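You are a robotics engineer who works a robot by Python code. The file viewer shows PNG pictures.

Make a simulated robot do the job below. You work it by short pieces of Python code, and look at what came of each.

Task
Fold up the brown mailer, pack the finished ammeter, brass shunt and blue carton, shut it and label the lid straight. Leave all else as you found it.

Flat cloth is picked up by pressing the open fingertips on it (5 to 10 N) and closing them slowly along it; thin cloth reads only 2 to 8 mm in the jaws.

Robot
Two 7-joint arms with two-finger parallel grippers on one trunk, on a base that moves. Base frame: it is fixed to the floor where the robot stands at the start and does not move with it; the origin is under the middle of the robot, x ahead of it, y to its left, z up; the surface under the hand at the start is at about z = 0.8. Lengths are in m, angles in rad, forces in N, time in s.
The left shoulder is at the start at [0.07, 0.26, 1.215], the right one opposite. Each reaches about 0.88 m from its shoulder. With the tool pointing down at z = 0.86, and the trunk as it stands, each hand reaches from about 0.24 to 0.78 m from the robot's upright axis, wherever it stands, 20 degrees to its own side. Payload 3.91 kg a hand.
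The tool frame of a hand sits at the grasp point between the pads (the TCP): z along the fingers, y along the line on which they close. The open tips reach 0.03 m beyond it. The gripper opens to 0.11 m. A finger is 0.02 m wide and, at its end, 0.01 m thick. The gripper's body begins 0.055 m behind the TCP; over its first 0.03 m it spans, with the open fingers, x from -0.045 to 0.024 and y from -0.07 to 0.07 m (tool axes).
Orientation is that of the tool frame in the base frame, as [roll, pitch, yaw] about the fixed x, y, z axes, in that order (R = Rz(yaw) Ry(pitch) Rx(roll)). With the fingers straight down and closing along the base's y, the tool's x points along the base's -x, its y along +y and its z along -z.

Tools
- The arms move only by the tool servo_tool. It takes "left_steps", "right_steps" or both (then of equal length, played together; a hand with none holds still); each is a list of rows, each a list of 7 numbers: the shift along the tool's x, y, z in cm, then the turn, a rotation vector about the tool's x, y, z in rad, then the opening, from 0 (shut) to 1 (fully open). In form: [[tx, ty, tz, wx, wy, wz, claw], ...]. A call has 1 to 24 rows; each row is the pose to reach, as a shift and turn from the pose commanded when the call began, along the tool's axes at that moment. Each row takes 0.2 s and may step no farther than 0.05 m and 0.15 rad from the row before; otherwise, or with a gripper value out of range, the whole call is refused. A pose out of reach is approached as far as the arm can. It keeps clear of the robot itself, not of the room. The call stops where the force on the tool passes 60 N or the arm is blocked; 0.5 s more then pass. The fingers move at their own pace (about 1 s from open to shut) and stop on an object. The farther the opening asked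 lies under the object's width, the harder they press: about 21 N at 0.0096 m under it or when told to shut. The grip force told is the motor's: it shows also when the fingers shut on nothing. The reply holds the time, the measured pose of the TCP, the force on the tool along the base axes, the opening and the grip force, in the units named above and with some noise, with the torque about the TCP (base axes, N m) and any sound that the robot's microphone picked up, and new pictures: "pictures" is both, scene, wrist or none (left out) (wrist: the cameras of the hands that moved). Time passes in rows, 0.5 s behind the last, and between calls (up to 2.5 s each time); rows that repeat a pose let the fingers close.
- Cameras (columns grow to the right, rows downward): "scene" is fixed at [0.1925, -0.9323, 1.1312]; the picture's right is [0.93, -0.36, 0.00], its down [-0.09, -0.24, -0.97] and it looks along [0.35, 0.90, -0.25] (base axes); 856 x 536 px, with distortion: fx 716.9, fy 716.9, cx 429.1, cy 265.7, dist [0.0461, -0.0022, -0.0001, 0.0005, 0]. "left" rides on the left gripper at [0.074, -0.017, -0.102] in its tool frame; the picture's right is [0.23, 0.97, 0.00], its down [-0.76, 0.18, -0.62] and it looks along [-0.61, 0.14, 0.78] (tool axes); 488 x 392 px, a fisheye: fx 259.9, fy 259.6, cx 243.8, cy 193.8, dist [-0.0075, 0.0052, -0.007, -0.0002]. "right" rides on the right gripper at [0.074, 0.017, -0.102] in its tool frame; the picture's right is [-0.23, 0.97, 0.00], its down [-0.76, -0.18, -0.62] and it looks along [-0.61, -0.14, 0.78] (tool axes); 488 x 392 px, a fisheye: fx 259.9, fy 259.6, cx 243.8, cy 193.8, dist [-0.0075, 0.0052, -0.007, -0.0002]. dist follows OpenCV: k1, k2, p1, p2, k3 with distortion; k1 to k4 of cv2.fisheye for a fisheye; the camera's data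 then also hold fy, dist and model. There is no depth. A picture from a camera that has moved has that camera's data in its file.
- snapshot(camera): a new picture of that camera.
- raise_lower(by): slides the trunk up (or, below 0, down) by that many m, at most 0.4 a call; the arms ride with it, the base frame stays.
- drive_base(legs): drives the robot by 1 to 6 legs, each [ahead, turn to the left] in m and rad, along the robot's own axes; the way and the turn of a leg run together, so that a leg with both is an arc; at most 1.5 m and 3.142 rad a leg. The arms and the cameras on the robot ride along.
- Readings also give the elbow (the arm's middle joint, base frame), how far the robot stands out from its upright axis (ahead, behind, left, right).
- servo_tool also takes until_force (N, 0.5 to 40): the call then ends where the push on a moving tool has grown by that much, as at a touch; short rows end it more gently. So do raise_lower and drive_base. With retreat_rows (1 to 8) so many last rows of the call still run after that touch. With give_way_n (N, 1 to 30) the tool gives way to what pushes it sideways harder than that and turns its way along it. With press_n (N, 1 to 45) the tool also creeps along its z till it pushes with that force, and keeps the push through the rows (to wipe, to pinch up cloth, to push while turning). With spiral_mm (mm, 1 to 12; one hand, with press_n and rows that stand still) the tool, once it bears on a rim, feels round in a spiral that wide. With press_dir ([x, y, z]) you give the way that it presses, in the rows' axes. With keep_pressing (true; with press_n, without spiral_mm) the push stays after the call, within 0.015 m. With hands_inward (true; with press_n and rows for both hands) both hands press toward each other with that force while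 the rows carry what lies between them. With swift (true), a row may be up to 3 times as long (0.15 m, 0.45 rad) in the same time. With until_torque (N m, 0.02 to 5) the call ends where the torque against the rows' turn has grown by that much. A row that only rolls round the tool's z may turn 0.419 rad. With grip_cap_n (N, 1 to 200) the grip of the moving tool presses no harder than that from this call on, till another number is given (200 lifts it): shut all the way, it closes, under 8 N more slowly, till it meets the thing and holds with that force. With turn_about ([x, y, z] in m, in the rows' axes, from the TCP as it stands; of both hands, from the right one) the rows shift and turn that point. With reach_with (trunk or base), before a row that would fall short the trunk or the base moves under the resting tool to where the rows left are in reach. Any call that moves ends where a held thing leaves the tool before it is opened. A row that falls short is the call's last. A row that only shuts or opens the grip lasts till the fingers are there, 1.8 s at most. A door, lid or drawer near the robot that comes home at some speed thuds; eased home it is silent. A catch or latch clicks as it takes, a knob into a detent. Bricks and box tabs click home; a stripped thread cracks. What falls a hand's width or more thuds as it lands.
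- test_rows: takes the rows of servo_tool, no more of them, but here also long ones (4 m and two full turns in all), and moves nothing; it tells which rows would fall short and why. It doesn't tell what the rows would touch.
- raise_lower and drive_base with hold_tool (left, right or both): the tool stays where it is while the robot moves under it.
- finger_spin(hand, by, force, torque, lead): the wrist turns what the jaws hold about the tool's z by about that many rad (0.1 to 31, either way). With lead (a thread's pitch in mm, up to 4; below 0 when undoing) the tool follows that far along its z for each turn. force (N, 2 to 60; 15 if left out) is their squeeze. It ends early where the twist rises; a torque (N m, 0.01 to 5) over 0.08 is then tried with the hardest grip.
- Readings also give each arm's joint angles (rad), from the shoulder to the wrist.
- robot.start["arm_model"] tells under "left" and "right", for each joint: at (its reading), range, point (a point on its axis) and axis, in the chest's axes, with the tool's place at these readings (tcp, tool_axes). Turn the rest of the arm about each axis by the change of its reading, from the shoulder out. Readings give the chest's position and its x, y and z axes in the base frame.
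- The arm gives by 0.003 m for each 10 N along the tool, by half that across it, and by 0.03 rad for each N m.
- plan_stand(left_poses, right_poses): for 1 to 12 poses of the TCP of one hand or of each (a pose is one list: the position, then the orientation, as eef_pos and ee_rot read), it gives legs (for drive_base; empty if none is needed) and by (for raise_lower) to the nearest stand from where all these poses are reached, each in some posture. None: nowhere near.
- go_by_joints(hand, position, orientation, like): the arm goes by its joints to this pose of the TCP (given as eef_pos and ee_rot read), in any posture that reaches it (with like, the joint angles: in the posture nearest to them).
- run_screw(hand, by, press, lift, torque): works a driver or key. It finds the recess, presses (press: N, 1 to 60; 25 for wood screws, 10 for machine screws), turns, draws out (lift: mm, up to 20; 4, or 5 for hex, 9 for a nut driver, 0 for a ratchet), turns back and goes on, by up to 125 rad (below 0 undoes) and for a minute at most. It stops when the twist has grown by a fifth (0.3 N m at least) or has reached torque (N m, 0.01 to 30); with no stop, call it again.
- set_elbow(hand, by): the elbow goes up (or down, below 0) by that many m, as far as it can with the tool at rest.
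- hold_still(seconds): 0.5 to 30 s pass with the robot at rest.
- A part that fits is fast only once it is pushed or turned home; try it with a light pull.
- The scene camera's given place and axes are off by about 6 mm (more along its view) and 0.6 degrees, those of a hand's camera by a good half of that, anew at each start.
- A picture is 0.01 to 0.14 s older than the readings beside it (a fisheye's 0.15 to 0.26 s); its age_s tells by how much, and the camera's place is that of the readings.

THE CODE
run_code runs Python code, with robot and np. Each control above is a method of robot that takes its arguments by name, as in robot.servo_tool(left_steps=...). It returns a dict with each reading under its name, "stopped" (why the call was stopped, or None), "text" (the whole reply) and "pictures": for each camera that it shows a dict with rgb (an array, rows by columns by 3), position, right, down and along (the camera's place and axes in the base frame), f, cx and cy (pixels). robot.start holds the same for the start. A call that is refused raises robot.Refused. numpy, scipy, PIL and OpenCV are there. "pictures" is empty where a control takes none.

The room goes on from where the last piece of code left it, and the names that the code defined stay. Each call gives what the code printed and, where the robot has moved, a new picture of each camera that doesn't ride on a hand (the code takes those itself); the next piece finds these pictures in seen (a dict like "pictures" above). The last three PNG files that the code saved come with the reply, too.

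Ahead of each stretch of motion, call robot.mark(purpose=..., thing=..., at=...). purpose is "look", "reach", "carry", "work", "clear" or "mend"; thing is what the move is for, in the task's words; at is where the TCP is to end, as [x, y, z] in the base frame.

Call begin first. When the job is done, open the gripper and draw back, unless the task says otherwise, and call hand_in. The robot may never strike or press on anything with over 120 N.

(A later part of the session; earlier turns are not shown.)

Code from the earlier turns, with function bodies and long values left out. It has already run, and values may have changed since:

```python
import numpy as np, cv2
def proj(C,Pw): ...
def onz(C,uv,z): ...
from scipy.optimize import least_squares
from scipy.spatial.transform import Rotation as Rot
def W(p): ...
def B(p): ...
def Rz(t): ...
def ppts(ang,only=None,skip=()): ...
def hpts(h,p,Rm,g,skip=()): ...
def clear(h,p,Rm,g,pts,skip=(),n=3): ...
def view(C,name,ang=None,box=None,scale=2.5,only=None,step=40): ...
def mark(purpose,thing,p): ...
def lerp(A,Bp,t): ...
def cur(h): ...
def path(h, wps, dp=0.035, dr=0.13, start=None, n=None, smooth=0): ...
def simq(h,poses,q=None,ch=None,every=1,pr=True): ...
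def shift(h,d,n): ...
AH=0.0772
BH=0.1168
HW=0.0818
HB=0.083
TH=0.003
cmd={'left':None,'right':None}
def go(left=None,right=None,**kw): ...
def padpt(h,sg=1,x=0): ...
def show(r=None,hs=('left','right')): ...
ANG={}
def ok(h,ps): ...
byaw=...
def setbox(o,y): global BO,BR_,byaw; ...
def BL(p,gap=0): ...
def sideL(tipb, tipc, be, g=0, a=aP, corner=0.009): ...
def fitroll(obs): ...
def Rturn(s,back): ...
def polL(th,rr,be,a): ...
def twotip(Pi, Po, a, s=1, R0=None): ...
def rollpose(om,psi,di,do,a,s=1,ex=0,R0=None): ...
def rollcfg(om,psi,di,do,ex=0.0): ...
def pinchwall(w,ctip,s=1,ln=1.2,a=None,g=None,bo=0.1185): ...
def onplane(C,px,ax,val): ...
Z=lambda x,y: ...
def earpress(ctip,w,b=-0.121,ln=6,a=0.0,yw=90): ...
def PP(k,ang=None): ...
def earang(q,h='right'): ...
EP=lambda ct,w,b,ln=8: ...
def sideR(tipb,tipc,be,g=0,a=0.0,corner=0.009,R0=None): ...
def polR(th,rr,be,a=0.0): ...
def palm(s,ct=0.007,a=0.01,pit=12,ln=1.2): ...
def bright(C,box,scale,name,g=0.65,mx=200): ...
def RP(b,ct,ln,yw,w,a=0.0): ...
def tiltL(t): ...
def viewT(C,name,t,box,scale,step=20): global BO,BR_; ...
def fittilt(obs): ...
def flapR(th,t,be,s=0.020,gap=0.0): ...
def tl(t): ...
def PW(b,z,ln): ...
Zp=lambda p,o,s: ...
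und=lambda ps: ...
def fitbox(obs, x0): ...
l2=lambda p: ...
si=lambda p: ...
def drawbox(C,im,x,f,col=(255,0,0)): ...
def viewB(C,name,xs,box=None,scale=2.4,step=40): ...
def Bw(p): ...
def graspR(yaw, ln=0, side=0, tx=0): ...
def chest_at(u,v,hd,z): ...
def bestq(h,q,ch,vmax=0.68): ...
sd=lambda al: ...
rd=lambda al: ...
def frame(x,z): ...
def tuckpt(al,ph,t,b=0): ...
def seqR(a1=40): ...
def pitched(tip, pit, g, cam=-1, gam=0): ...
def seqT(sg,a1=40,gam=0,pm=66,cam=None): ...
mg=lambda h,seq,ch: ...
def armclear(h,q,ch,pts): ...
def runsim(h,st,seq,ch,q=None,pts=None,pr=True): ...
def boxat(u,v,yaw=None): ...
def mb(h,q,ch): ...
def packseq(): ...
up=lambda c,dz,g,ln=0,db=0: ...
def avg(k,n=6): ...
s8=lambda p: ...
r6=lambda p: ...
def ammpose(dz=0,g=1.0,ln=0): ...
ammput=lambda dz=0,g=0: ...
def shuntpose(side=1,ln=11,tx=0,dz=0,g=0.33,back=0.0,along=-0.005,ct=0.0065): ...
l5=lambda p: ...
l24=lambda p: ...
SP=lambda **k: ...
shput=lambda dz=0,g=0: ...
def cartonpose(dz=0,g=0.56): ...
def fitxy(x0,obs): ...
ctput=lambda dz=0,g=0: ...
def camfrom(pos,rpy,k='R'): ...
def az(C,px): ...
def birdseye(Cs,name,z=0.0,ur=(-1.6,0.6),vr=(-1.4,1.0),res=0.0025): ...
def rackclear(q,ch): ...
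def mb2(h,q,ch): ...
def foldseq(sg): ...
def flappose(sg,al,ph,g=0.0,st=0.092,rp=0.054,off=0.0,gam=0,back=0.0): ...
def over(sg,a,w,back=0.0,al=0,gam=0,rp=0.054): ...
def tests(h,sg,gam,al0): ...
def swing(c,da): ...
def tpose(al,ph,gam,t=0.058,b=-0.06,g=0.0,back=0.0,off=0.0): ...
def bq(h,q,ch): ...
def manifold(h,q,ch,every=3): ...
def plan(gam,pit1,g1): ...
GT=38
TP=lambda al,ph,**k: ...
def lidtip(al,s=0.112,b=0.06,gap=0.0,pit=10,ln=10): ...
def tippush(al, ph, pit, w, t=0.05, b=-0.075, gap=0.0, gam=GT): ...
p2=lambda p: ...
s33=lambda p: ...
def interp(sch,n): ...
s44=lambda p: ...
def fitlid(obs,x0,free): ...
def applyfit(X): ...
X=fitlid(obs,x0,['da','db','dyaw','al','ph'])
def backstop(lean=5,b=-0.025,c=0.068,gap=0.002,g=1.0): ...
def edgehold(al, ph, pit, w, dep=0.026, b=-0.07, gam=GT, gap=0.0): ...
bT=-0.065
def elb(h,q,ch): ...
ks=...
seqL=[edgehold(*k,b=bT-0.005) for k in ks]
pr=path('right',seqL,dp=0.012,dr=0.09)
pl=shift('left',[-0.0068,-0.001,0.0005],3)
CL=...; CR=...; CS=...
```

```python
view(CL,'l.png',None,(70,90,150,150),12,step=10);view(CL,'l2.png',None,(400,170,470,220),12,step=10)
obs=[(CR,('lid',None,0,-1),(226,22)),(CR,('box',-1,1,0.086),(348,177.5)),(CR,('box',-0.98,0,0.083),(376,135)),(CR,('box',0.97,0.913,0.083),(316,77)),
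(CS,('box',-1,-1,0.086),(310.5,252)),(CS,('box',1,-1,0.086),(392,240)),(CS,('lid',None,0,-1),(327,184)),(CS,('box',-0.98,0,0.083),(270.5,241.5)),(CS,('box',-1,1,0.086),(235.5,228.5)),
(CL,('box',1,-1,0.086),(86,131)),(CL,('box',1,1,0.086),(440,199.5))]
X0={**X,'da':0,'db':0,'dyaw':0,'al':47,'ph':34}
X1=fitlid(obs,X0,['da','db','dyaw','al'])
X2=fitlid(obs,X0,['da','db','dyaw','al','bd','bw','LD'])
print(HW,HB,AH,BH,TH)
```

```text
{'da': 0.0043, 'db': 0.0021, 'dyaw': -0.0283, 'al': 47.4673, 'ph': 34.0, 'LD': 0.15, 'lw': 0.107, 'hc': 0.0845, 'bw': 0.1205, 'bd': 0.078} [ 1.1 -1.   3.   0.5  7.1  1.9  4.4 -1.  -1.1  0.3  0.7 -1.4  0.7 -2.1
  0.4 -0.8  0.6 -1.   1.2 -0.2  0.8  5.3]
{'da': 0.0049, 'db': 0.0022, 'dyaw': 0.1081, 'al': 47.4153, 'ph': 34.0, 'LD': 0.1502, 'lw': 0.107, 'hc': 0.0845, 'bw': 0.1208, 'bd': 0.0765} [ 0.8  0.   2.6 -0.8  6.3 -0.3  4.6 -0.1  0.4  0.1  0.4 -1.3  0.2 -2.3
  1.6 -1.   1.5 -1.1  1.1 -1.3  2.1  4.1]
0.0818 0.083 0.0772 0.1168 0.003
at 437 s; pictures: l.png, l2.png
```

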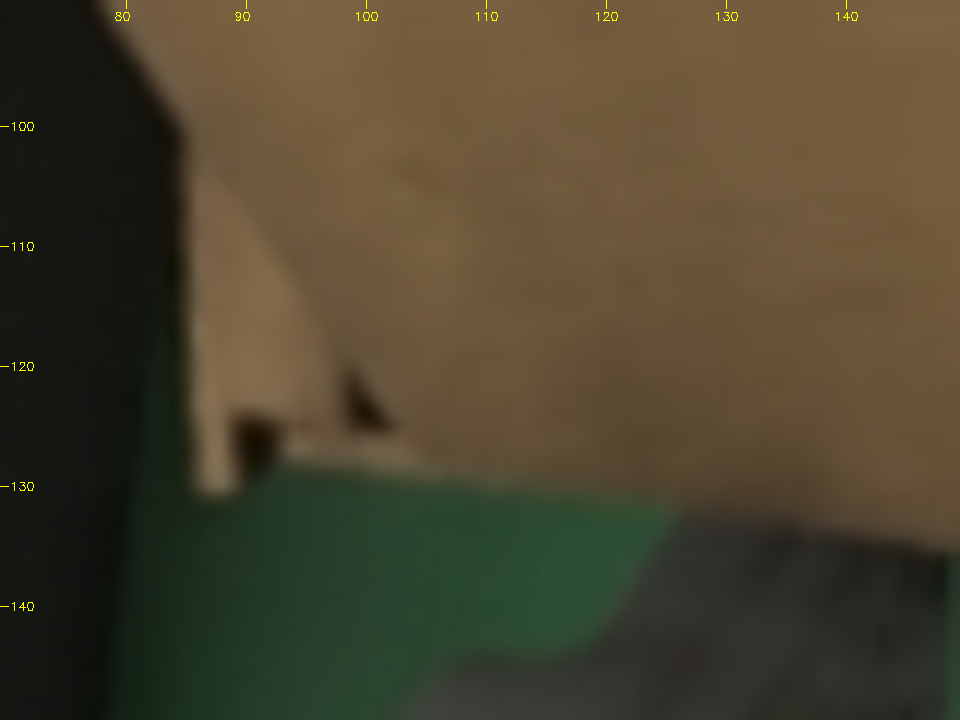

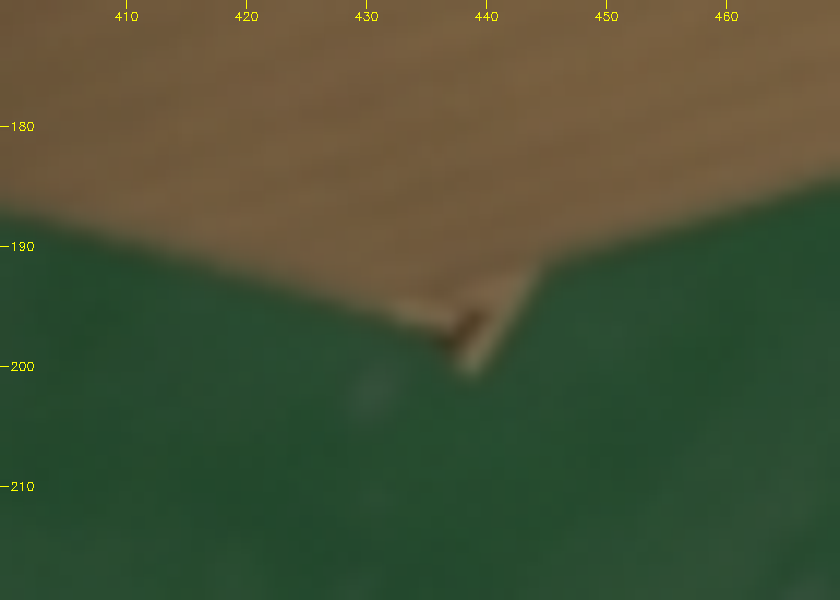

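```python
for z in(0.881,0.883,0.885):
    print(z,[B(onz(CR,px,z)).round(4)[:2] for px in[(408,83),(380.5,128),(371.5,142),(353,170)]])
    print('   S',[B(onz(CS,px,z)).round(4)[:2] for px in[(245,231.7),(267,239.3),(274,242),(305,251.8)]])
print([B(onz(CL,px,0.885)).round(4)[:2] for px in[(95,128),(120,131),(410,191),(435,197.3)]])
```

```text
0.881 [array([-0.0622, -0.0624]), array([-0.0627,  0.0046]), array([-0.0631,  0.0346]), array([-0.0645,  0.1205])]
   S [array([-0.0671,  0.1028]), array([-0.0676,  0.0239]), array([-0.0688, -0.0016]), array([-0.0661, -0.0929])]
0.883 [array([-0.0638, -0.065 ]), array([-0.0643,  0.0006]), array([-0.0647,  0.03  ]), array([-0.0661,  0.1142])]
   S [array([-0.0715,  0.0938]), array([-0.072 ,  0.0155]), array([-0.0731, -0.0098]), array([-0.0705, -0.1003])]
0.885 [array([-0.0655, -0.0676]), array([-0.066 , -0.0033]), array([-0.0663,  0.0255]), array([-0.0677,  0.108 ])]
   S [array([-0.0759,  0.0847]), array([-0.0764,  0.007 ]), array([-0.0775, -0.018 ]), array([-0.0749, -0.1078])]
[array([ 0.0804, -0.1138]), array([ 0.0801, -0.0982]), array([0.079 , 0.0831]), array([0.0782, 0.1116])]
at 437 s; pictures: none, as the robot has not moved
```

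```python
applyfit(X1);ANG.update(tuck=34)
c=cur('right');tip=c[0]+0.03*c[1][:,2];print(tip,(tip-tuckpt(47.5,34,0))@sd(81.5))
bP=float(tip[1]);tP=0.055
p0=tpose(47,37,GT,t=tP,b=bP,g=0.008/0.11);p1=(p0[0],p0[1],0.0)
fold=[tpose(47-k/6,37+31*k/6,GT,t=tP,b=bP) for k in range(1,7)]
ps=[lerp(c,p0,0.5),p0,p1]+fold
print(p0[0]-c[0],round(hpts('right',*fold[-1])[:,2].min(),3),clear('right',*fold[-1],ppts({**ANG,'lid':46,'tuck':68},skip=('tuck',)),n=3))
mark('work','tuck flap of the mailer lid',fold[-1][0])
if ok('right',ps):
    r=go(right=ps+[ps[-1]]);show(r)
    ANG.update(lid=46,tuck=68)
    CS=avg('S',4);CL=avg('L',4);CR=avg('R',4)
    view(CS,'s.png',ANG,(200,140,410,310),5,only=['lid','tuck','oR','front','dR'],step=20)
    view(bright(CR,0,0,0),'r.png',ANG,(160,0,420,230),4.2,only=['lid','tuck','oR','front','dR','dL'],step=20)
    view(CL,'l.png',ANG,None,2.2,only=['lid','tuck','back'])
```

```text
[-0.08882149 -0.0586425   0.19855305] 0.05670036858197958
[ 1.70454912e-03  3.94979135e-05 -4.33955435e-03] 0.031 [(0.0248, 'body', 'oR'), (0.0257, 'body', 'eFR'), (0.0258, 'body', 'front')]
  > stops so far: 2, the hardest at 108 N
l p [ 0.0863 -0.0327  0.0992] z [-0.025  0.006 -1.   ] x [-1.   -0.    0.02] F [ 2.4 -0.3 -0.1] M [-0.01 -0.06  0.06] w 0.1094 g 0.0 
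   q [ 1.48 -0.12 -2.18  0.54 -1.18  0.47  2.44] el [0.35 0.21 1.23]
r p [-0.1039 -0.0775  0.1562] z [0.723 0.612 0.322] x [ 0.56 -0.79  0.25] F [-2.6 -0.9  1. ] M [0.1  0.03 0.05] w 0.0024 g 20.6 
   q [ 0.13  0.18 -0.89  1.67  0.16  0.26 -1.61] el [ 0.09 -0.3   0.91]
t 439.8 chest z 1.2815
at 440 s; pictures: scene, s.png, r.png, l.png
```

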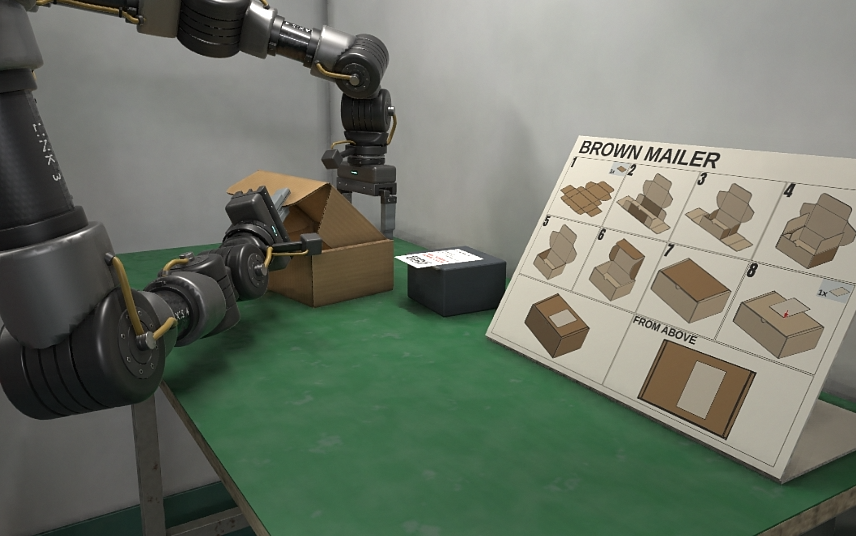

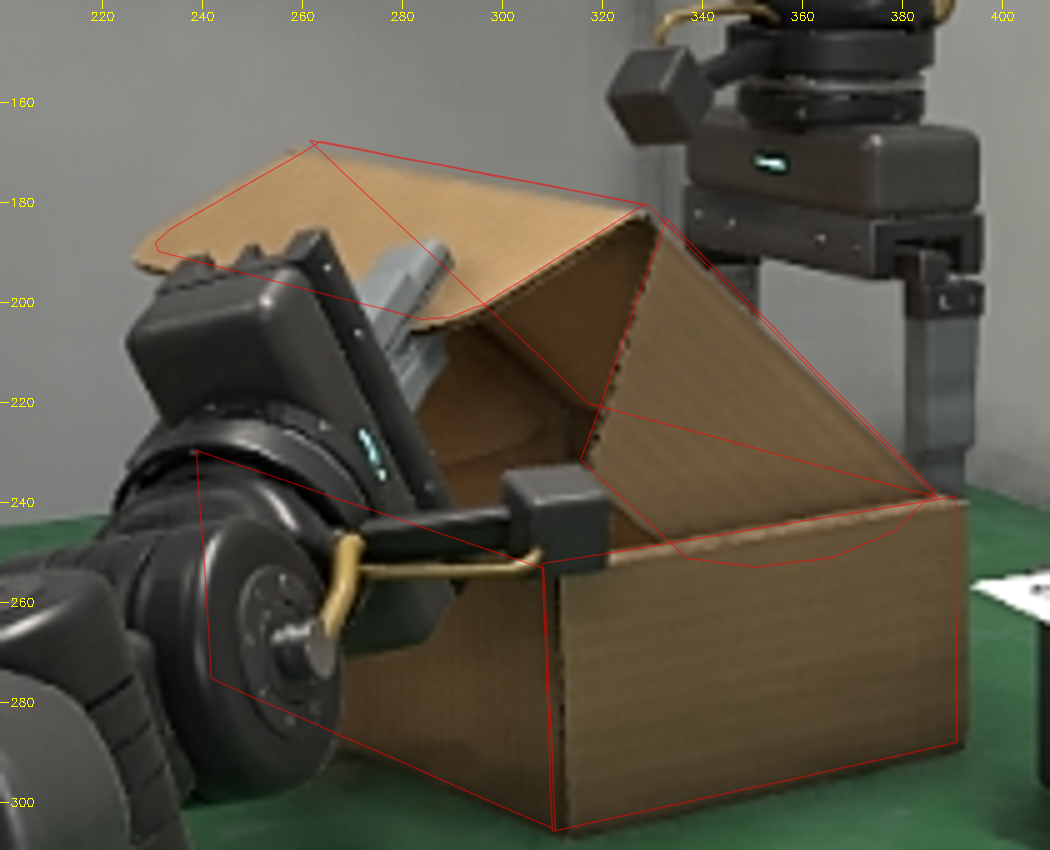

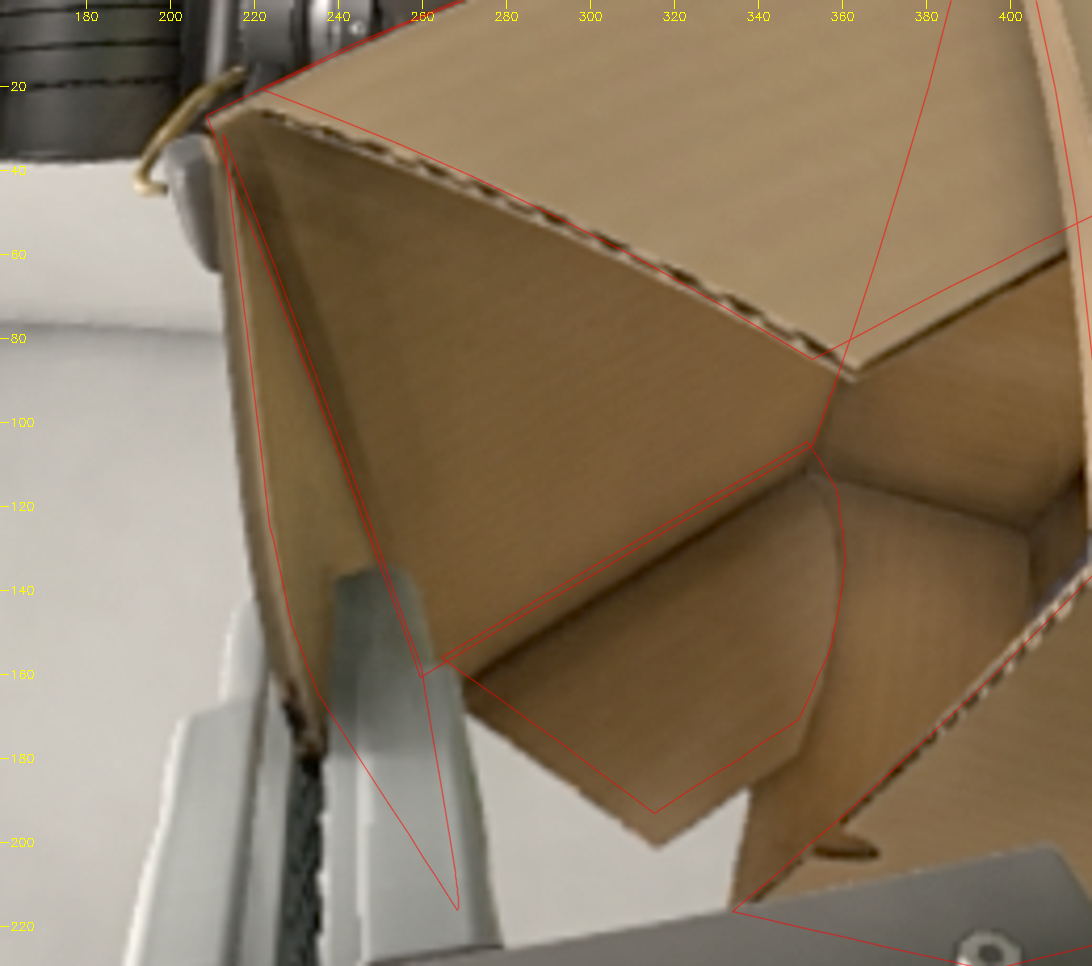

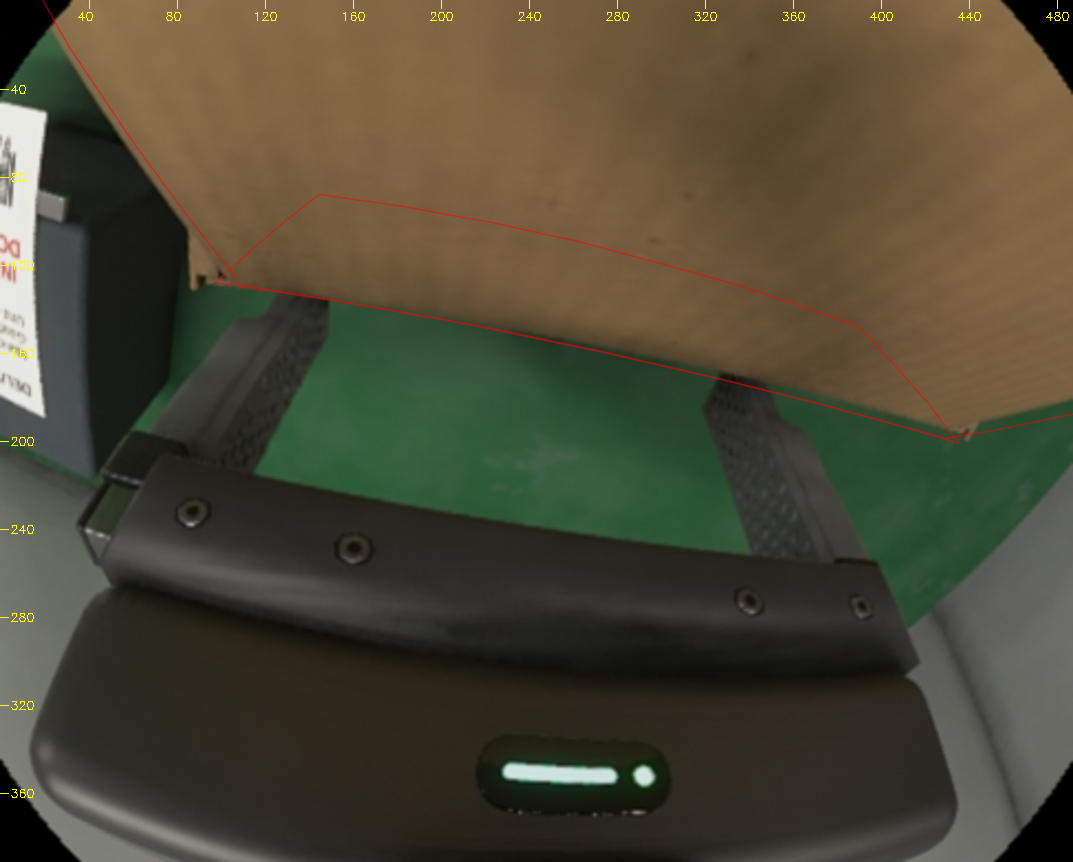

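```python
obs1=obs
obs2=[(CR,('lid',None,0,-1),(208.5,29)),(CR,('box',-1,1,0.086),(334.3,215.5)),(CR,('box',-0.98,0,0.083),(356.4,198.8)),(CR,('box',0.97,0.913,0.083),(353.3,110.7)),
(CS,('box',-1,-1,0.086),(311,252)),(CS,('box',1,-1,0.086),(393,240)),(CS,('lid',None,0,-1),(329,182.6)),(CS,('lid',None,0,1),(258,170.2)),
(CL,('box',1,-1,0.086),(86,131)),(CL,('box',1,1,0.086),(440,199))]
def fit2(sets,x0,free):
    def pt(x,k,al):
        H_=np.array([x['ha'],0,x['hc']])
        if k[0]=='lid': q=H_+x['LD']*sd(al)+[0,k[3]*x['lw'],0]
        elif abs(k[1])==1: q=np.array([k[1]*x['bd'],k[2]*x['bw'],k[3]+x['dc']])
        elif k[1]<0: q=np.array([x['fa'],0,k[3]+x['dc']])
        else: q=np.array([x['ha']-0.0015,k[2]*x['bw'],k[3]+x['dc']])
        return Rz(np.radians(x['dyaw']))@q+[x['da'],x['db'],0]
    def f(v):
        x={**x0,**dict(zip(free,v))};return np.concatenate([proj(C,W(pt(x,k,x['al%d'%i]))[None])[0]-px for i,o in enumerate(sets) for C,k,px in o]+[[(x[k]-x0[k])/0.002] for k in free if k in('ha','hc','LD','lw','bd','bw','dc')])
    so=least_squares(f,[x0[k] for k in free],x_scale=[1 if k[:2] in('al','dy') else 0.002 for k in free]);x={**x0,**dict(zip(free,so.x))};print({k:round(float(v),4) for k,v in x.items()},'\n',so.fun.round(1));return x
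Y0=dict(da=0,db=0,dyaw=0,al0=47,al1=46,ha=0.0755,hc=0.0845,LD=0.150,lw=0.107,bd=0.078,bw=0.1205,dc=0,fa=-0.075)
Y=fit2([obs1,obs2],Y0,list(Y0))
```

```text
{'da': -0.0004, 'db': -0.0019, 'dyaw': 0.6178, 'al0': 47.7452, 'al1': 47.698, 'ha': 0.0747, 'hc': 0.0847, 'LD': 0.1503, 'lw': 0.1065, 'bd': 0.0761, 'bw': 0.119, 'dc': 0.001, 'fa': -0.0765} 
 [ 1.  -1.6  3.  -0.4  7.3  1.2  4.7  0.2  0.9 -0.5  0.  -1.9  0.3 -1.8
  1.  -1.1  1.7 -1.2  0.8 -1.   2.1  1.9 -0.3  0.8 -3.8  1.5  0.4 -2.8
 -1.2 -2.3  0.4 -0.5 -1.  -1.9 -1.6 -0.5  0.6 -1.2  0.2 -0.9  0.7  3.2
 -0.4  0.1  0.2 -0.2 -0.9 -0.7  0.5]
at 440 s; pictures: none, as the robot has not moved
```

```python
setbox(W(np.array([-0.0029,-0.0019,0])),byaw+np.radians(0.62));cmd['left']=cmd['right']=None
ANG.update(lid=47.7,tuck=66.3)
c=cur('right');Rm=c[1];sy=-np.sign(Rm[:,1]@rd(114));ref=c[0]+Rm@[0.01,sy*0.0015,0.03]
K=tuckpt(47.7,66.3,0);tr=(ref-K)@sd(114);print('ref',ref,'t',tr,'n',(ref-K)@rd(114))
bT=float(ref[1])
sch2=[(47.7,66.3,114,0.003),(47.5,68,108,0.014),(47.2,74,99,0.027),(47,82,88,0.038),(47.2,91,76,0.046),(48,100,64,0.051),(49.5,108,55,0.054),(52,113,50,0.055),(55,116,48,0.055)]
seqP=[tippush(*k,t=tr,b=bT) for k in sch2];print(seqP[0][0]-c[0],Rot.from_matrix(seqP[0][1]@c[1].T).as_rotvec())
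for k in interp(sch2,16):
    s=tippush(*k,t=tr,b=bT);P_=ppts({**ANG,'lid':k[0],'tuck':k[1]})
    print(np.round(k,3),[clear('right',*s,{n:P_[n]},skip=sk,n=1)[0] for n,sk in(('tuck',('tip-','fin-')),('tuck',('tip-',)),('front',()))],round(hpts('right',*s)[:,2].min(),3))
```

```text
ref [-0.07502209 -0.06432049  0.16969079] t 0.044119416124907294 n -0.0023905722965504392
[ 0.00052725 -0.00044113 -0.00080105] [-0.00349279 -0.00088732  0.01475977]
[4.7545e+01 6.7617e+01 1.0935e+02 1.2000e-02] [(0.0056, 'fin+', 'tuck'), (0.0025, 'fin-', 'tuck'), (0.0279, 'body', 'front')] 0.042
[4.739e+01 7.020e+01 1.047e+02 1.900e-02] [(0.0092, 'fin+', 'tuck'), (0.0051, 'fin-', 'tuck'), (0.0327, 'body', 'front')] 0.054
[4.7235e+01 7.3300e+01 1.0005e+02 2.5000e-02] [(0.0121, 'fin+', 'tuck'), (0.008, 'fin-', 'tuck'), (0.0367, 'fin+', 'front')] 0.061
[4.7135e+01 7.6618e+01 9.5400e+01 3.1000e-02] [(0.0135, 'fin+', 'tuck'), (0.0109, 'fin-', 'tuck'), (0.0318, 'fin+', 'front')] 0.066
[4.705e+01 8.000e+01 9.075e+01 3.500e-02] [(0.0147, 'fin+', 'tuck'), (0.0139, 'fin-', 'tuck'), (0.0281, 'fin+', 'front')] 0.072
[4.7032e+01 8.3425e+01 8.6100e+01 3.9000e-02] [(0.0156, 'tip+', 'tuck'), (0.0156, 'tip+', 'tuck'), (0.0257, 'tip+', 'front')] 0.074
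[4.7109e+01 8.6912e+01 8.1450e+01 4.2000e-02] [(0.0159, 'tip+', 'tuck'), (0.0159, 'tip+', 'tuck'), (0.0209, 'tip+', 'front')] 0.076
[4.7187e+01 9.0400e+01 7.6800e+01 4.5000e-02] [(0.0168, 'tip+', 'tuck'), (0.0168, 'tip+', 'tuck'), (0.0162, 'tip+', 'front')] 0.078
[4.7457e+01 9.3888e+01 7.2150e+01 4.8000e-02] [(0.0172, 'tip+', 'tuck'), (0.0172, 'tip+', 'tuck'), (0.0129, 'tip+', 'front')] 0.081
[4.7767e+01 9.7375e+01 6.7500e+01 5.0000e-02] [(0.0181, 'tip+', 'tuck'), (0.0181, 'tip+', 'tuck'), (0.0113, 'tip+', 'front')] 0.085
[4.81920e+01 1.01022e+02 6.28500e+01 5.10000e-02] [(0.0195, 'tip+', 'tuck'), (0.0195, 'tip+', 'tuck'), (0.0113, 'tip+', 'front')] 0.089
[4.89670e+01 1.05156e+02 5.82000e+01 5.30000e-02] [(0.022, 'tip+', 'tuck'), (0.0215, 'fin-', 'tuck'), (0.0123, 'tip+', 'front')] 0.09
[5.00180e+01 1.09036e+02 5.39640e+01 5.40000e-02] [(0.026, 'tip+', 'tuck'), (0.0191, 'fin-', 'tuck'), (0.0142, 'tip+', 'front')] 0.089
[5.16790e+01 1.12357e+02 5.06430e+01 5.50000e-02] [(0.031, 'tip+', 'tuck'), (0.0173, 'fin-', 'tuck'), (0.0151, 'tip+', 'front')] 0.086
[5.33390e+01 1.14339e+02 4.91070e+01 5.50000e-02] [(0.0342, 'tip+', 'tuck'), (0.0158, 'fin-', 'tuck'), (0.0151, 'tip+', 'front')] 0.083
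[5.50e+01 1.16e+02 4.80e+01 5.50e-02] [(0.0371, 'tip+', 'tuck'), (0.0144, 'fin-', 'tuck'), (0.0154, 'tip+', 'front')] 0.079
at 440 s; pictures: none, as the robot has not moved
```

```python
ps=[tippush(*k,t=tr,b=bT) for k in interp(sch2,16)]
mark('work','tuck flap of the mailer lid',ps[-1][0])
if ok('right',ps):
    r=go(right=ps+[ps[-1]]);show(r)
    ANG.update(lid=55,tuck=116)
    CS=avg('S',4);CL=avg('L',4);CR=avg('R',4)
    view(CS,'s.png',ANG,(200,140,410,310),5,only=['lid','tuck','oR','front','dR'],step=20)
    view(bright(CR,0,0,0),'r.png',ANG,(60,0,400,260),3.2,only=['lid','tuck','oR','front','dR'],step=20)
    view(CL,'l.png',ANG,None,2.2,only=['lid','tuck','back'])
```

```text
> stops so far: 2, the hardest at 108 N
l p [ 0.092  -0.0304  0.0997] z [-0.013  0.007 -1.   ] x [-1.   -0.    0.01] F [12.9  0.  -0.6] M [ 0.06 -0.3   0.32] w 0.1094 g 0.0 
   q [ 1.48 -0.12 -2.18  0.53 -1.17  0.46  2.44] el [0.35 0.21 1.23]
r p [-0.103  -0.0747  0.1301] z [ 0.589  0.617 -0.522] x [ 0.47 -0.79 -0.4 ] F [-14.6  -0.4   7. ] M [ 0.1  -0.38  0.07] w 0.0545 g 0.0 
   q [ 0.34  0.19 -0.74  1.96 -0.63 -0.88 -0.36] el [ 0.16 -0.3   0.93]
t 444.0 chest z 1.2813
at 444 s; pictures: scene, s.png, r.png, l.png
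```

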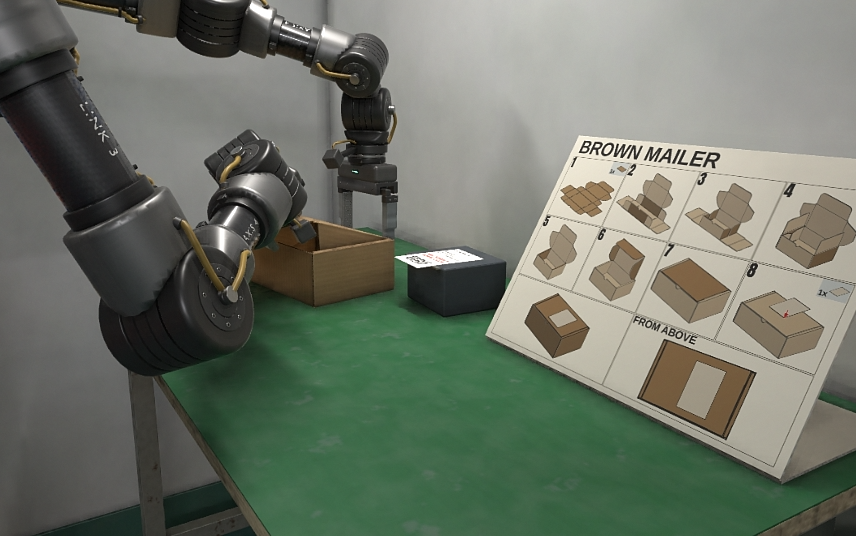

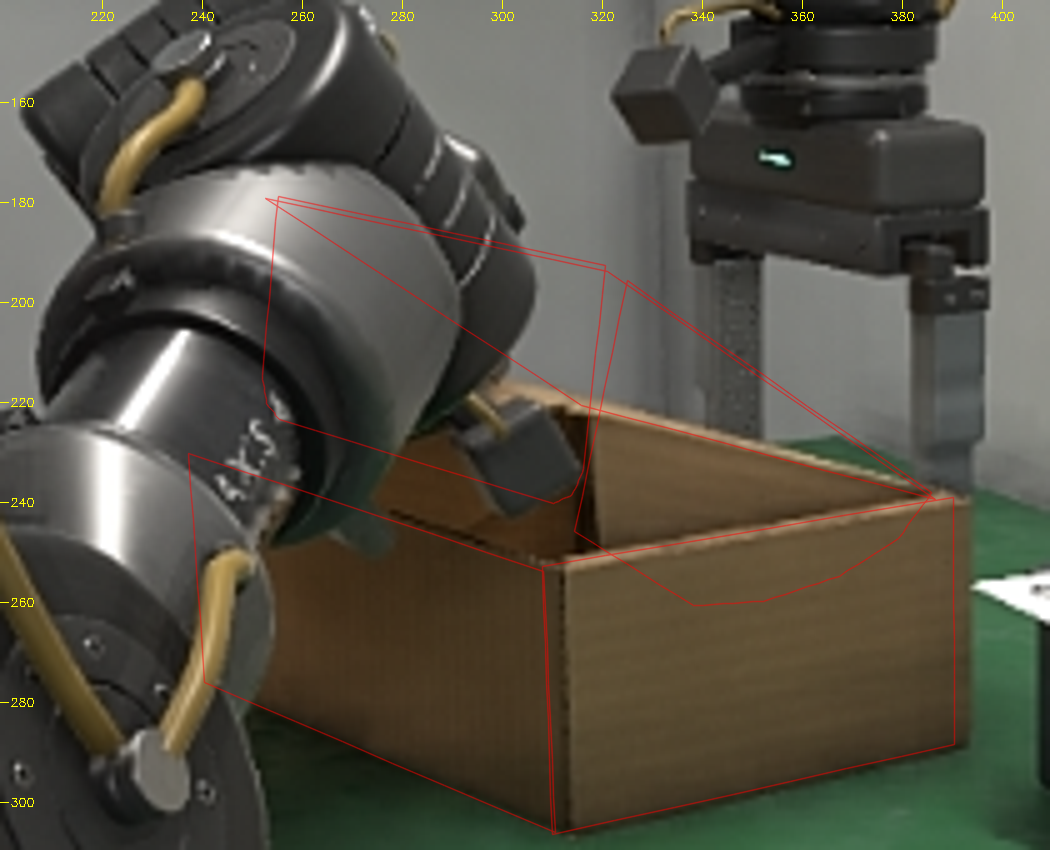

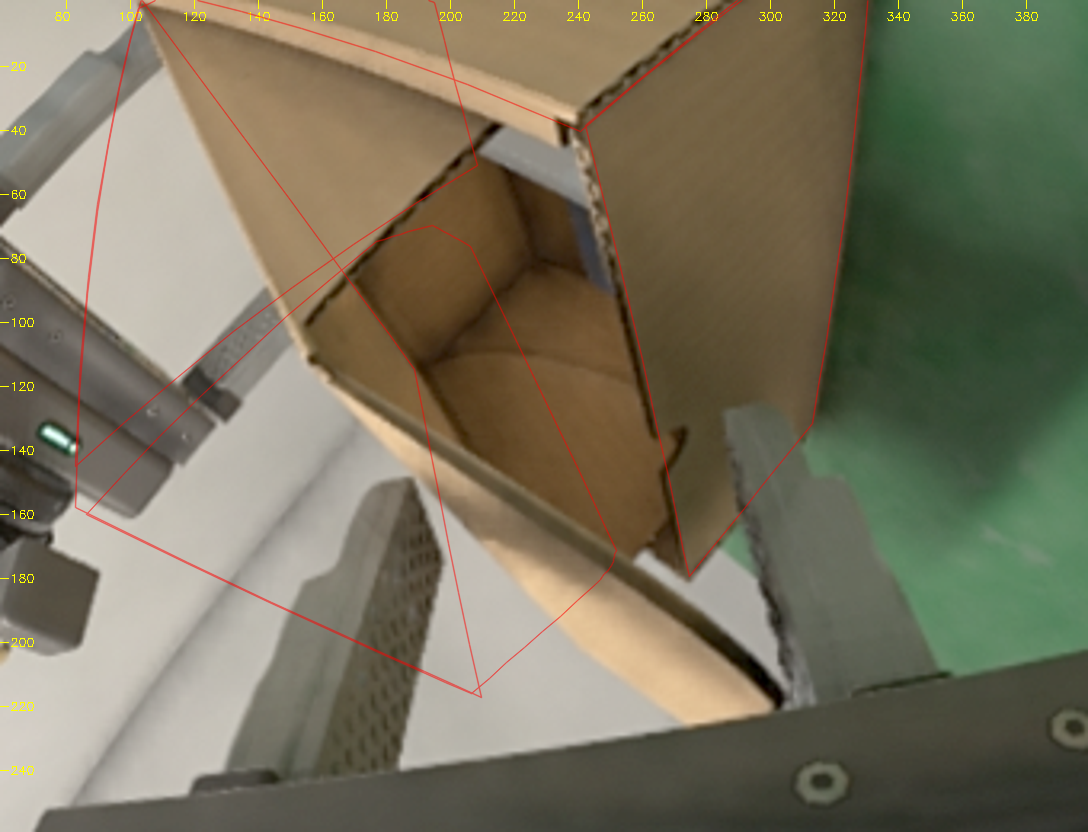

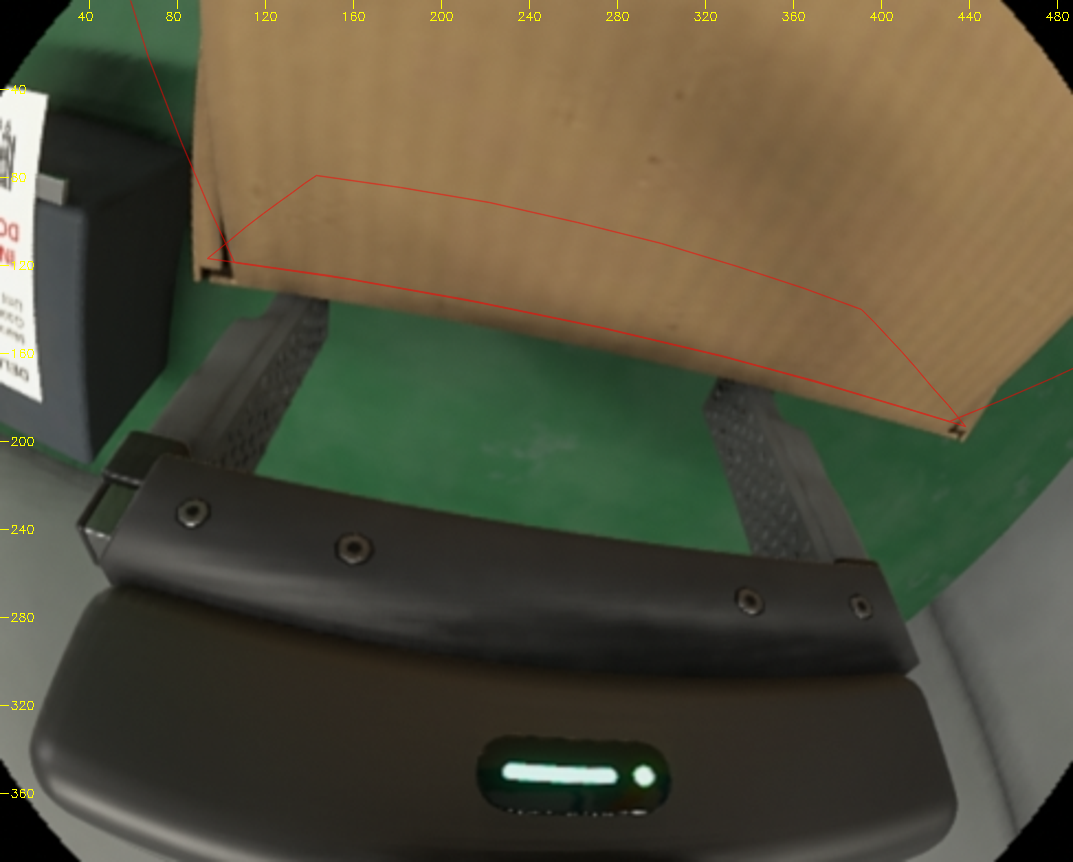

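```python
z32=lambda p:Zp(p,(60,0),3.2)
obs3=[(CR,('lid',None,0,-1),z32((308,358))),(CR,('box',-1,-1,0.086),z32((577,120))),(CR,('box',-1,1,0.086),z32((690,580))),
(CS,('box',-1,-1,0.086),(312.5,252)),(CS,('box',1,-1,0.086),(393.6,239.6)),
(CL,('box',1,-1,0.086),(88,127.5)),(CL,('box',1,1,0.086),(437.5,200))]
X3=fitlid(obs3,{**X0,'al':72,'bd':0.0765,'bw':0.119},['da','db','dyaw','al'])
# tuck's right edge: pixels along it
best=[]
for ph in np.arange(5,50,1.0):
    Pp=proj(CR,np.array([W(tuckpt(X3['al'],ph,t,-0.102)+[X3['da']-0.002,X3['db'],0]) for t in np.linspace(0,0.062,60)]))
    best.append((sum(np.linalg.norm(Pp-np.array(z32(q)),axis=1).min() for q in[(450,458),(560,535),(660,605)]),ph))
print(sorted(best)[:3])
c=cur('right');ph=sorted(best)[0][1]
e0=tuckpt(X3['al'],ph,0.075,0)+[X3['da']-0.002,0,0];Rm=c[1]
for x in(-0.01,0,0.01,0.024):
    bb=(x-((e0-c[0])@Rm[:,0]))/Rm[1,0];print('edge in tool',(Rm.T@(e0+[0,bb,0]-c[0])).round(4),round(bb,4))
print(e0,padpt('right',-1,0.01),tuckpt(X3['al'],ph,0,0))
view(bright(CR,0,0,0),'r.png',None,(130,90,380,260),4.2,step=20)
```

```text
{'da': 0.0032, 'db': 0.0016, 'dyaw': -0.2553, 'al': 72.0915, 'ph': 34.0, 'LD': 0.15, 'lw': 0.107, 'hc': 0.0845, 'bw': 0.119, 'bd': 0.0765} [ 1.7  2.5 -7.4 -1.2 -3.9 -0.  -1.9 -0.  -1.8 -1.1 -0.8 -4.7  2.7  0.4]
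[(np.float64(4.128889080350886), np.float64(22.0)), (np.float64(4.539002321737081), np.float64(21.0)), (np.float64(8.554277223218827), np.float64(23.0))]
edge in tool [-0.01    0.0275 -0.0226] -0.081
edge in tool [ 0.      0.0276 -0.0304] -0.0937
edge in tool [ 0.01    0.0277 -0.0383] -0.1064
edge in tool [ 0.024   0.0278 -0.0493] -0.1242
[-0.13915814  0.          0.12527333] [-0.0623 -0.0639  0.1314] [-0.06553235  0.          0.13062458]
at 444 s; pictures: r.png
```

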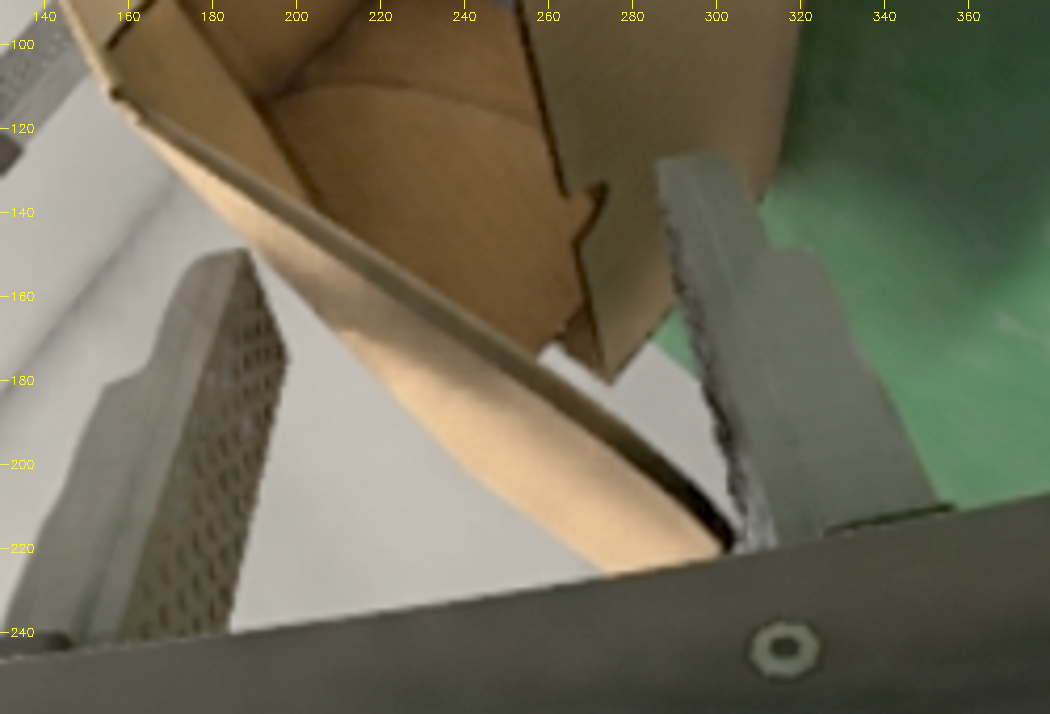

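```python
setbox(W(np.array([0.0005,0.001,0])),byaw);cmd['left']=cmd['right']=None
ANG.update(lid=72,tuck=22)
tC=0.043;bC=-0.055
q1=tippush(72,22,36,0.041,t=tC,b=bC,gap=0.003)
c=cur('right');q0=(c[0]+[-0.009,0,0.003],c[1],c[2])
ps=path('right',[q0,q1],dp=0.012,dr=0.06)
for p in ps: print(p[0].round(3),[clear('right',*p,ppts({**ANG,'tuck':ph},only=['tuck','lid','front','oR']),n=2) for ph in(22,36)])
simq('right',ps,every=99)
mark('mend','tuck flap of the mailer lid',q1[0])
if ok('right',ps):
    r=go(right=ps+[ps[-1]]);show(r)
    CS=avg('S',4);CL=avg('L',4);CR=avg('R',4)
    view(CS,'s.png',ANG,(200,140,410,310),5,only=['lid','tuck','oR','front','dR'],step=20)
    view(bright(CR,0,0,0),'r.png',ANG,(60,0,400,260),3.2,only=['lid','tuck','oR','front','dR'],step=20)
    view(CL,'l.png',ANG,None,2.2,only=['lid','tuck','back'])
```

```text
[-0.113 -0.075  0.133] [[(0.0026, 'fin+', 'tuck'), (0.0026, 'tip-', 'tuck')], [(-0.0062, 'fin+', 'tuck'), (-0.0046, 'tip+', 'tuck')]]
[-0.121 -0.073  0.136] [[(0.0029, 'tip-', 'tuck'), (0.0033, 'fin+', 'tuck')], [(-0.0062, 'tip+', 'tuck'), (0.0007, 'fin+', 'tuck')]]
[-0.128 -0.071  0.139] [[(0.0021, 'tip-', 'tuck'), (0.005, 'fin+', 'tuck')], [(-0.0044, 'tip+', 'tuck'), (0.008, 'tip-', 'tuck')]]
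[-0.135 -0.068  0.142] [[(0.0035, 'tip-', 'tuck'), (0.0074, 'tip+', 'tuck')], [(-0.0012, 'tip+', 'tuck'), (0.0108, 'tip-', 'tuck')]]
[-0.143 -0.066  0.144] [[(0.003, 'tip-', 'tuck'), (0.0105, 'tip+', 'tuck')], [(0.004, 'tip+', 'tuck'), (0.0131, 'tip-', 'tuck')]]
   4 e0.000 [ 0.47  0.15 -0.74  2.03 -1.17 -0.96  0.34] el [ 0.21 -0.29  0.96]
  > stops so far: 2, the hardest at 108 N
l p [ 0.0883 -0.0331  0.0989] z [-0.028  0.006 -1.   ] x [-1.    0.01  0.03] F [ 0.   0.3 -0.7] M [-0.03 -0.01 -0.03] w 0.1094 g 0.0 
   q [ 1.48 -0.12 -2.19  0.53 -1.18  0.48  2.44] el [0.35 0.21 1.23]
r p [-0.1366 -0.066   0.1418] z [ 0.465  0.612 -0.64 ] x [ 0.35 -0.79 -0.5 ] F [-0.4 -0.1  2.1] M [ 0.05 -0.16 -0.09] w 0.0427 g 2.5 
   q [ 0.47  0.15 -0.73  2.01 -1.17 -0.96  0.33] el [ 0.21 -0.29  0.96]
t 445.6 chest z 1.2807
at 446 s; pictures: scene, s.png, r.png, l.png
```

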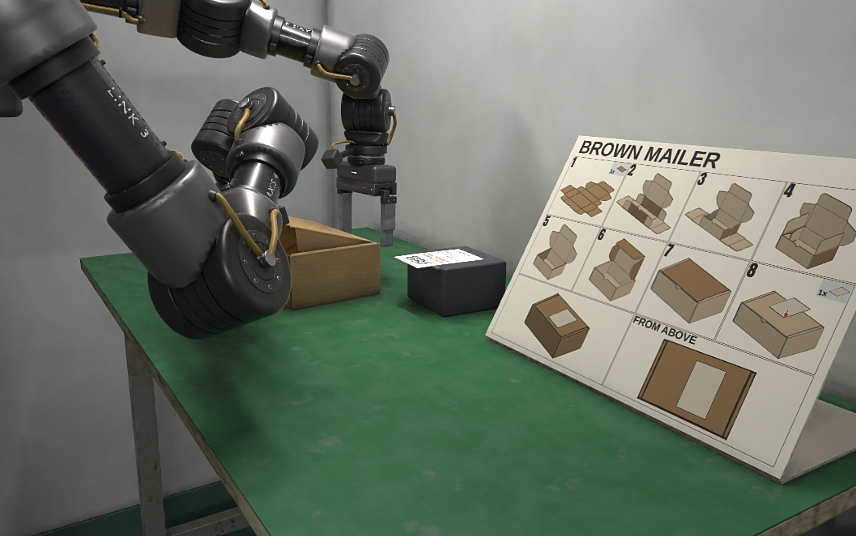

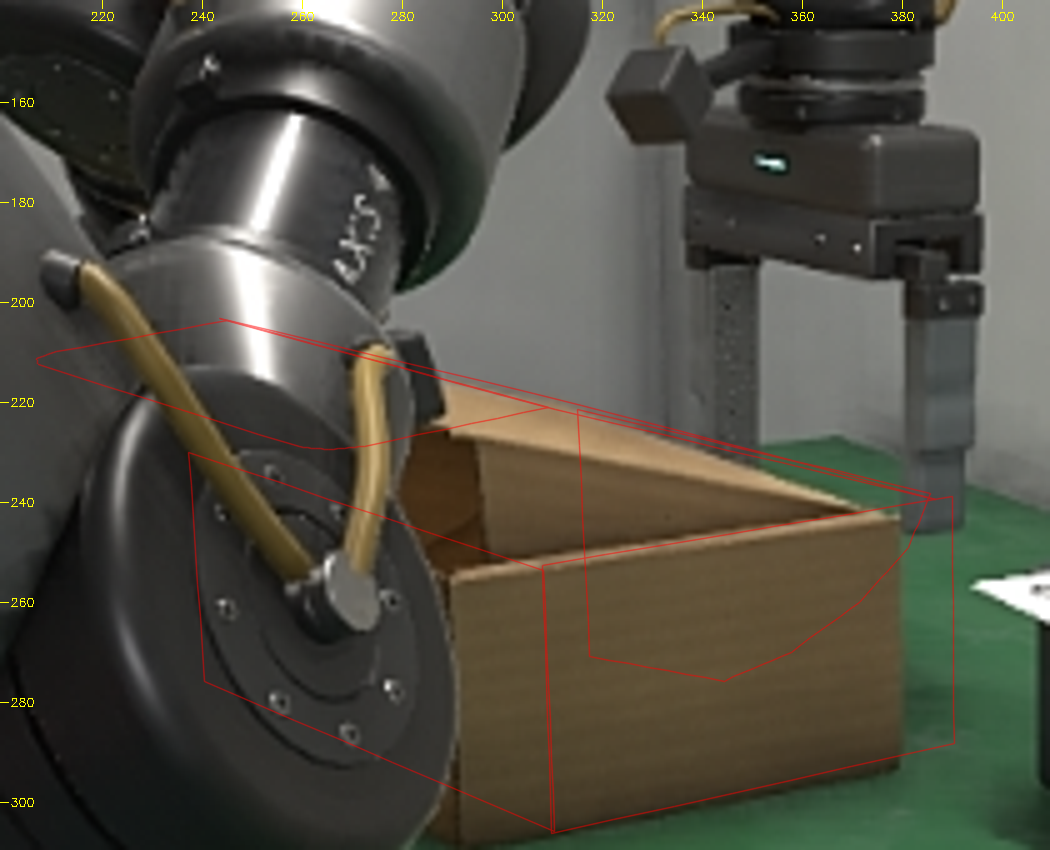

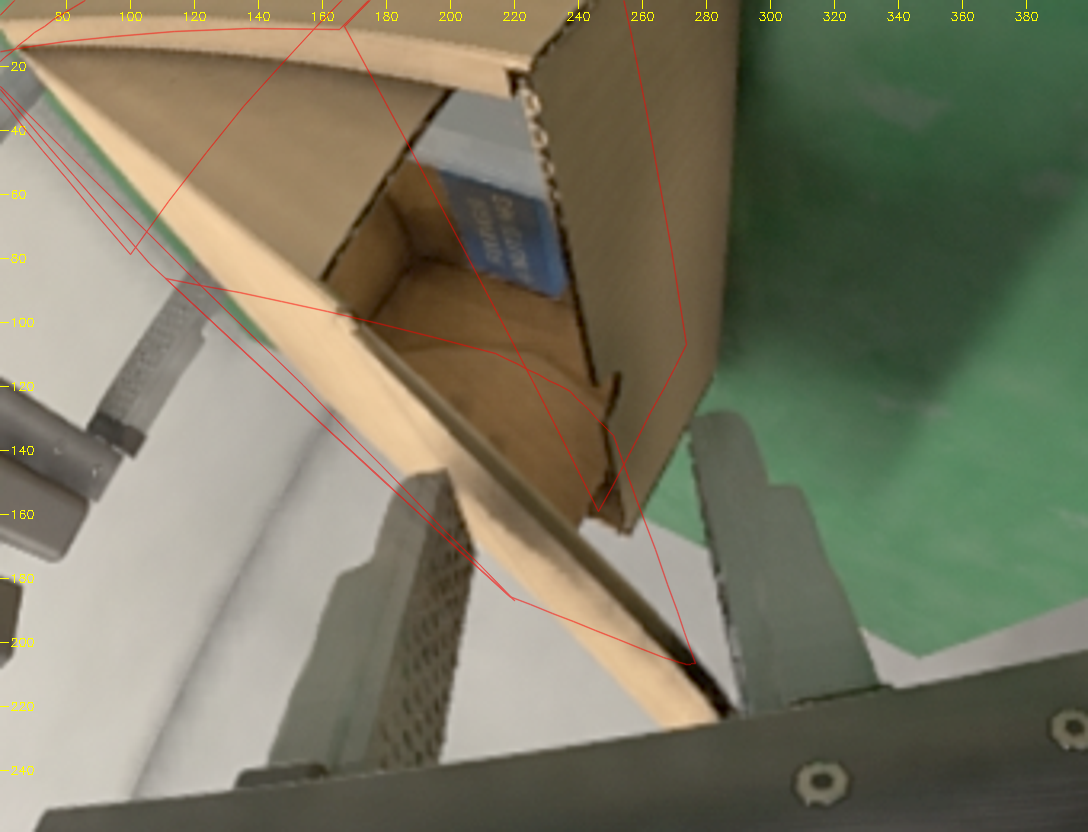

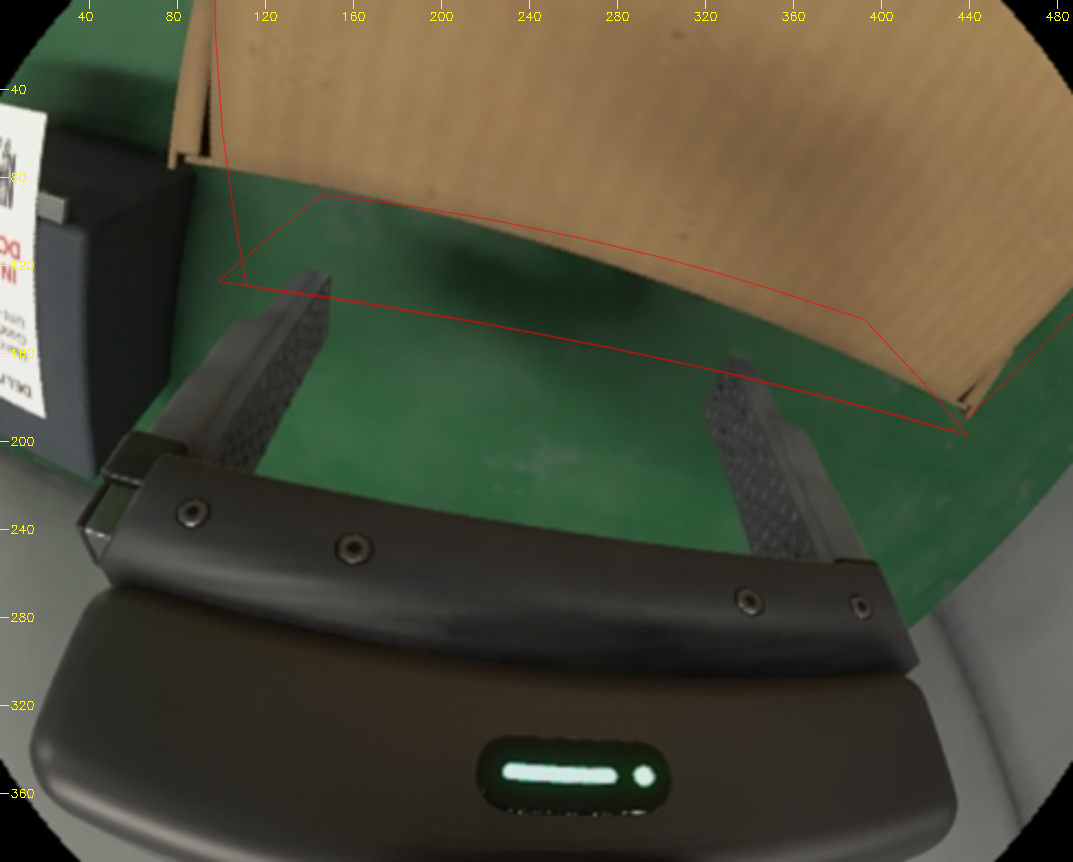

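```python
view(CL,'l.png',None,(60,50,140,110),12,step=10);view(CL,'l2.png',None,(400,160,470,210),12,step=10)
obs4=[(CR,('lid',None,0,-1),z32((340,312))),(CR,('box',-1,-1,0.086),z32((532,62))),(CR,('box',-1,1,0.086),z32((630,534))),(CR,('box',-0.98,0,0.083),z32((600,405))),
(CS,('box',-1,-1,0.086),(290.5,255)),(CS,('box',1,-1,0.086),(379.5,243)),(CS,('box',1,-1,0.0),(380,293.2)),
(CL,('box',1,-1,0.086),(75.5,76)),(CL,('box',1,1,0.086),(440.5,189.5))]
X4=fitlid(obs4,{**X0,'al':72,'bd':0.0775,'bw':0.1195,'da':-0.02,'dyaw':-5},['da','db','dyaw','al'])
```

```text
{'da': -0.0208, 'db': -0.0003, 'dyaw': -5.7825, 'al': 74.1337, 'ph': 34.0, 'LD': 0.15, 'lw': 0.107, 'hc': 0.0845, 'bw': 0.1195, 'bd': 0.0775} [-1.4 -1.4 -4.6  1.2 -2.8  0.6 -1.7 -1.8 -3.3 -0.3 -1.6 -0.8 -1.5  1.
  0.9 -5.6  2.2 -0.1]
at 446 s; pictures: l.png, l2.png
```

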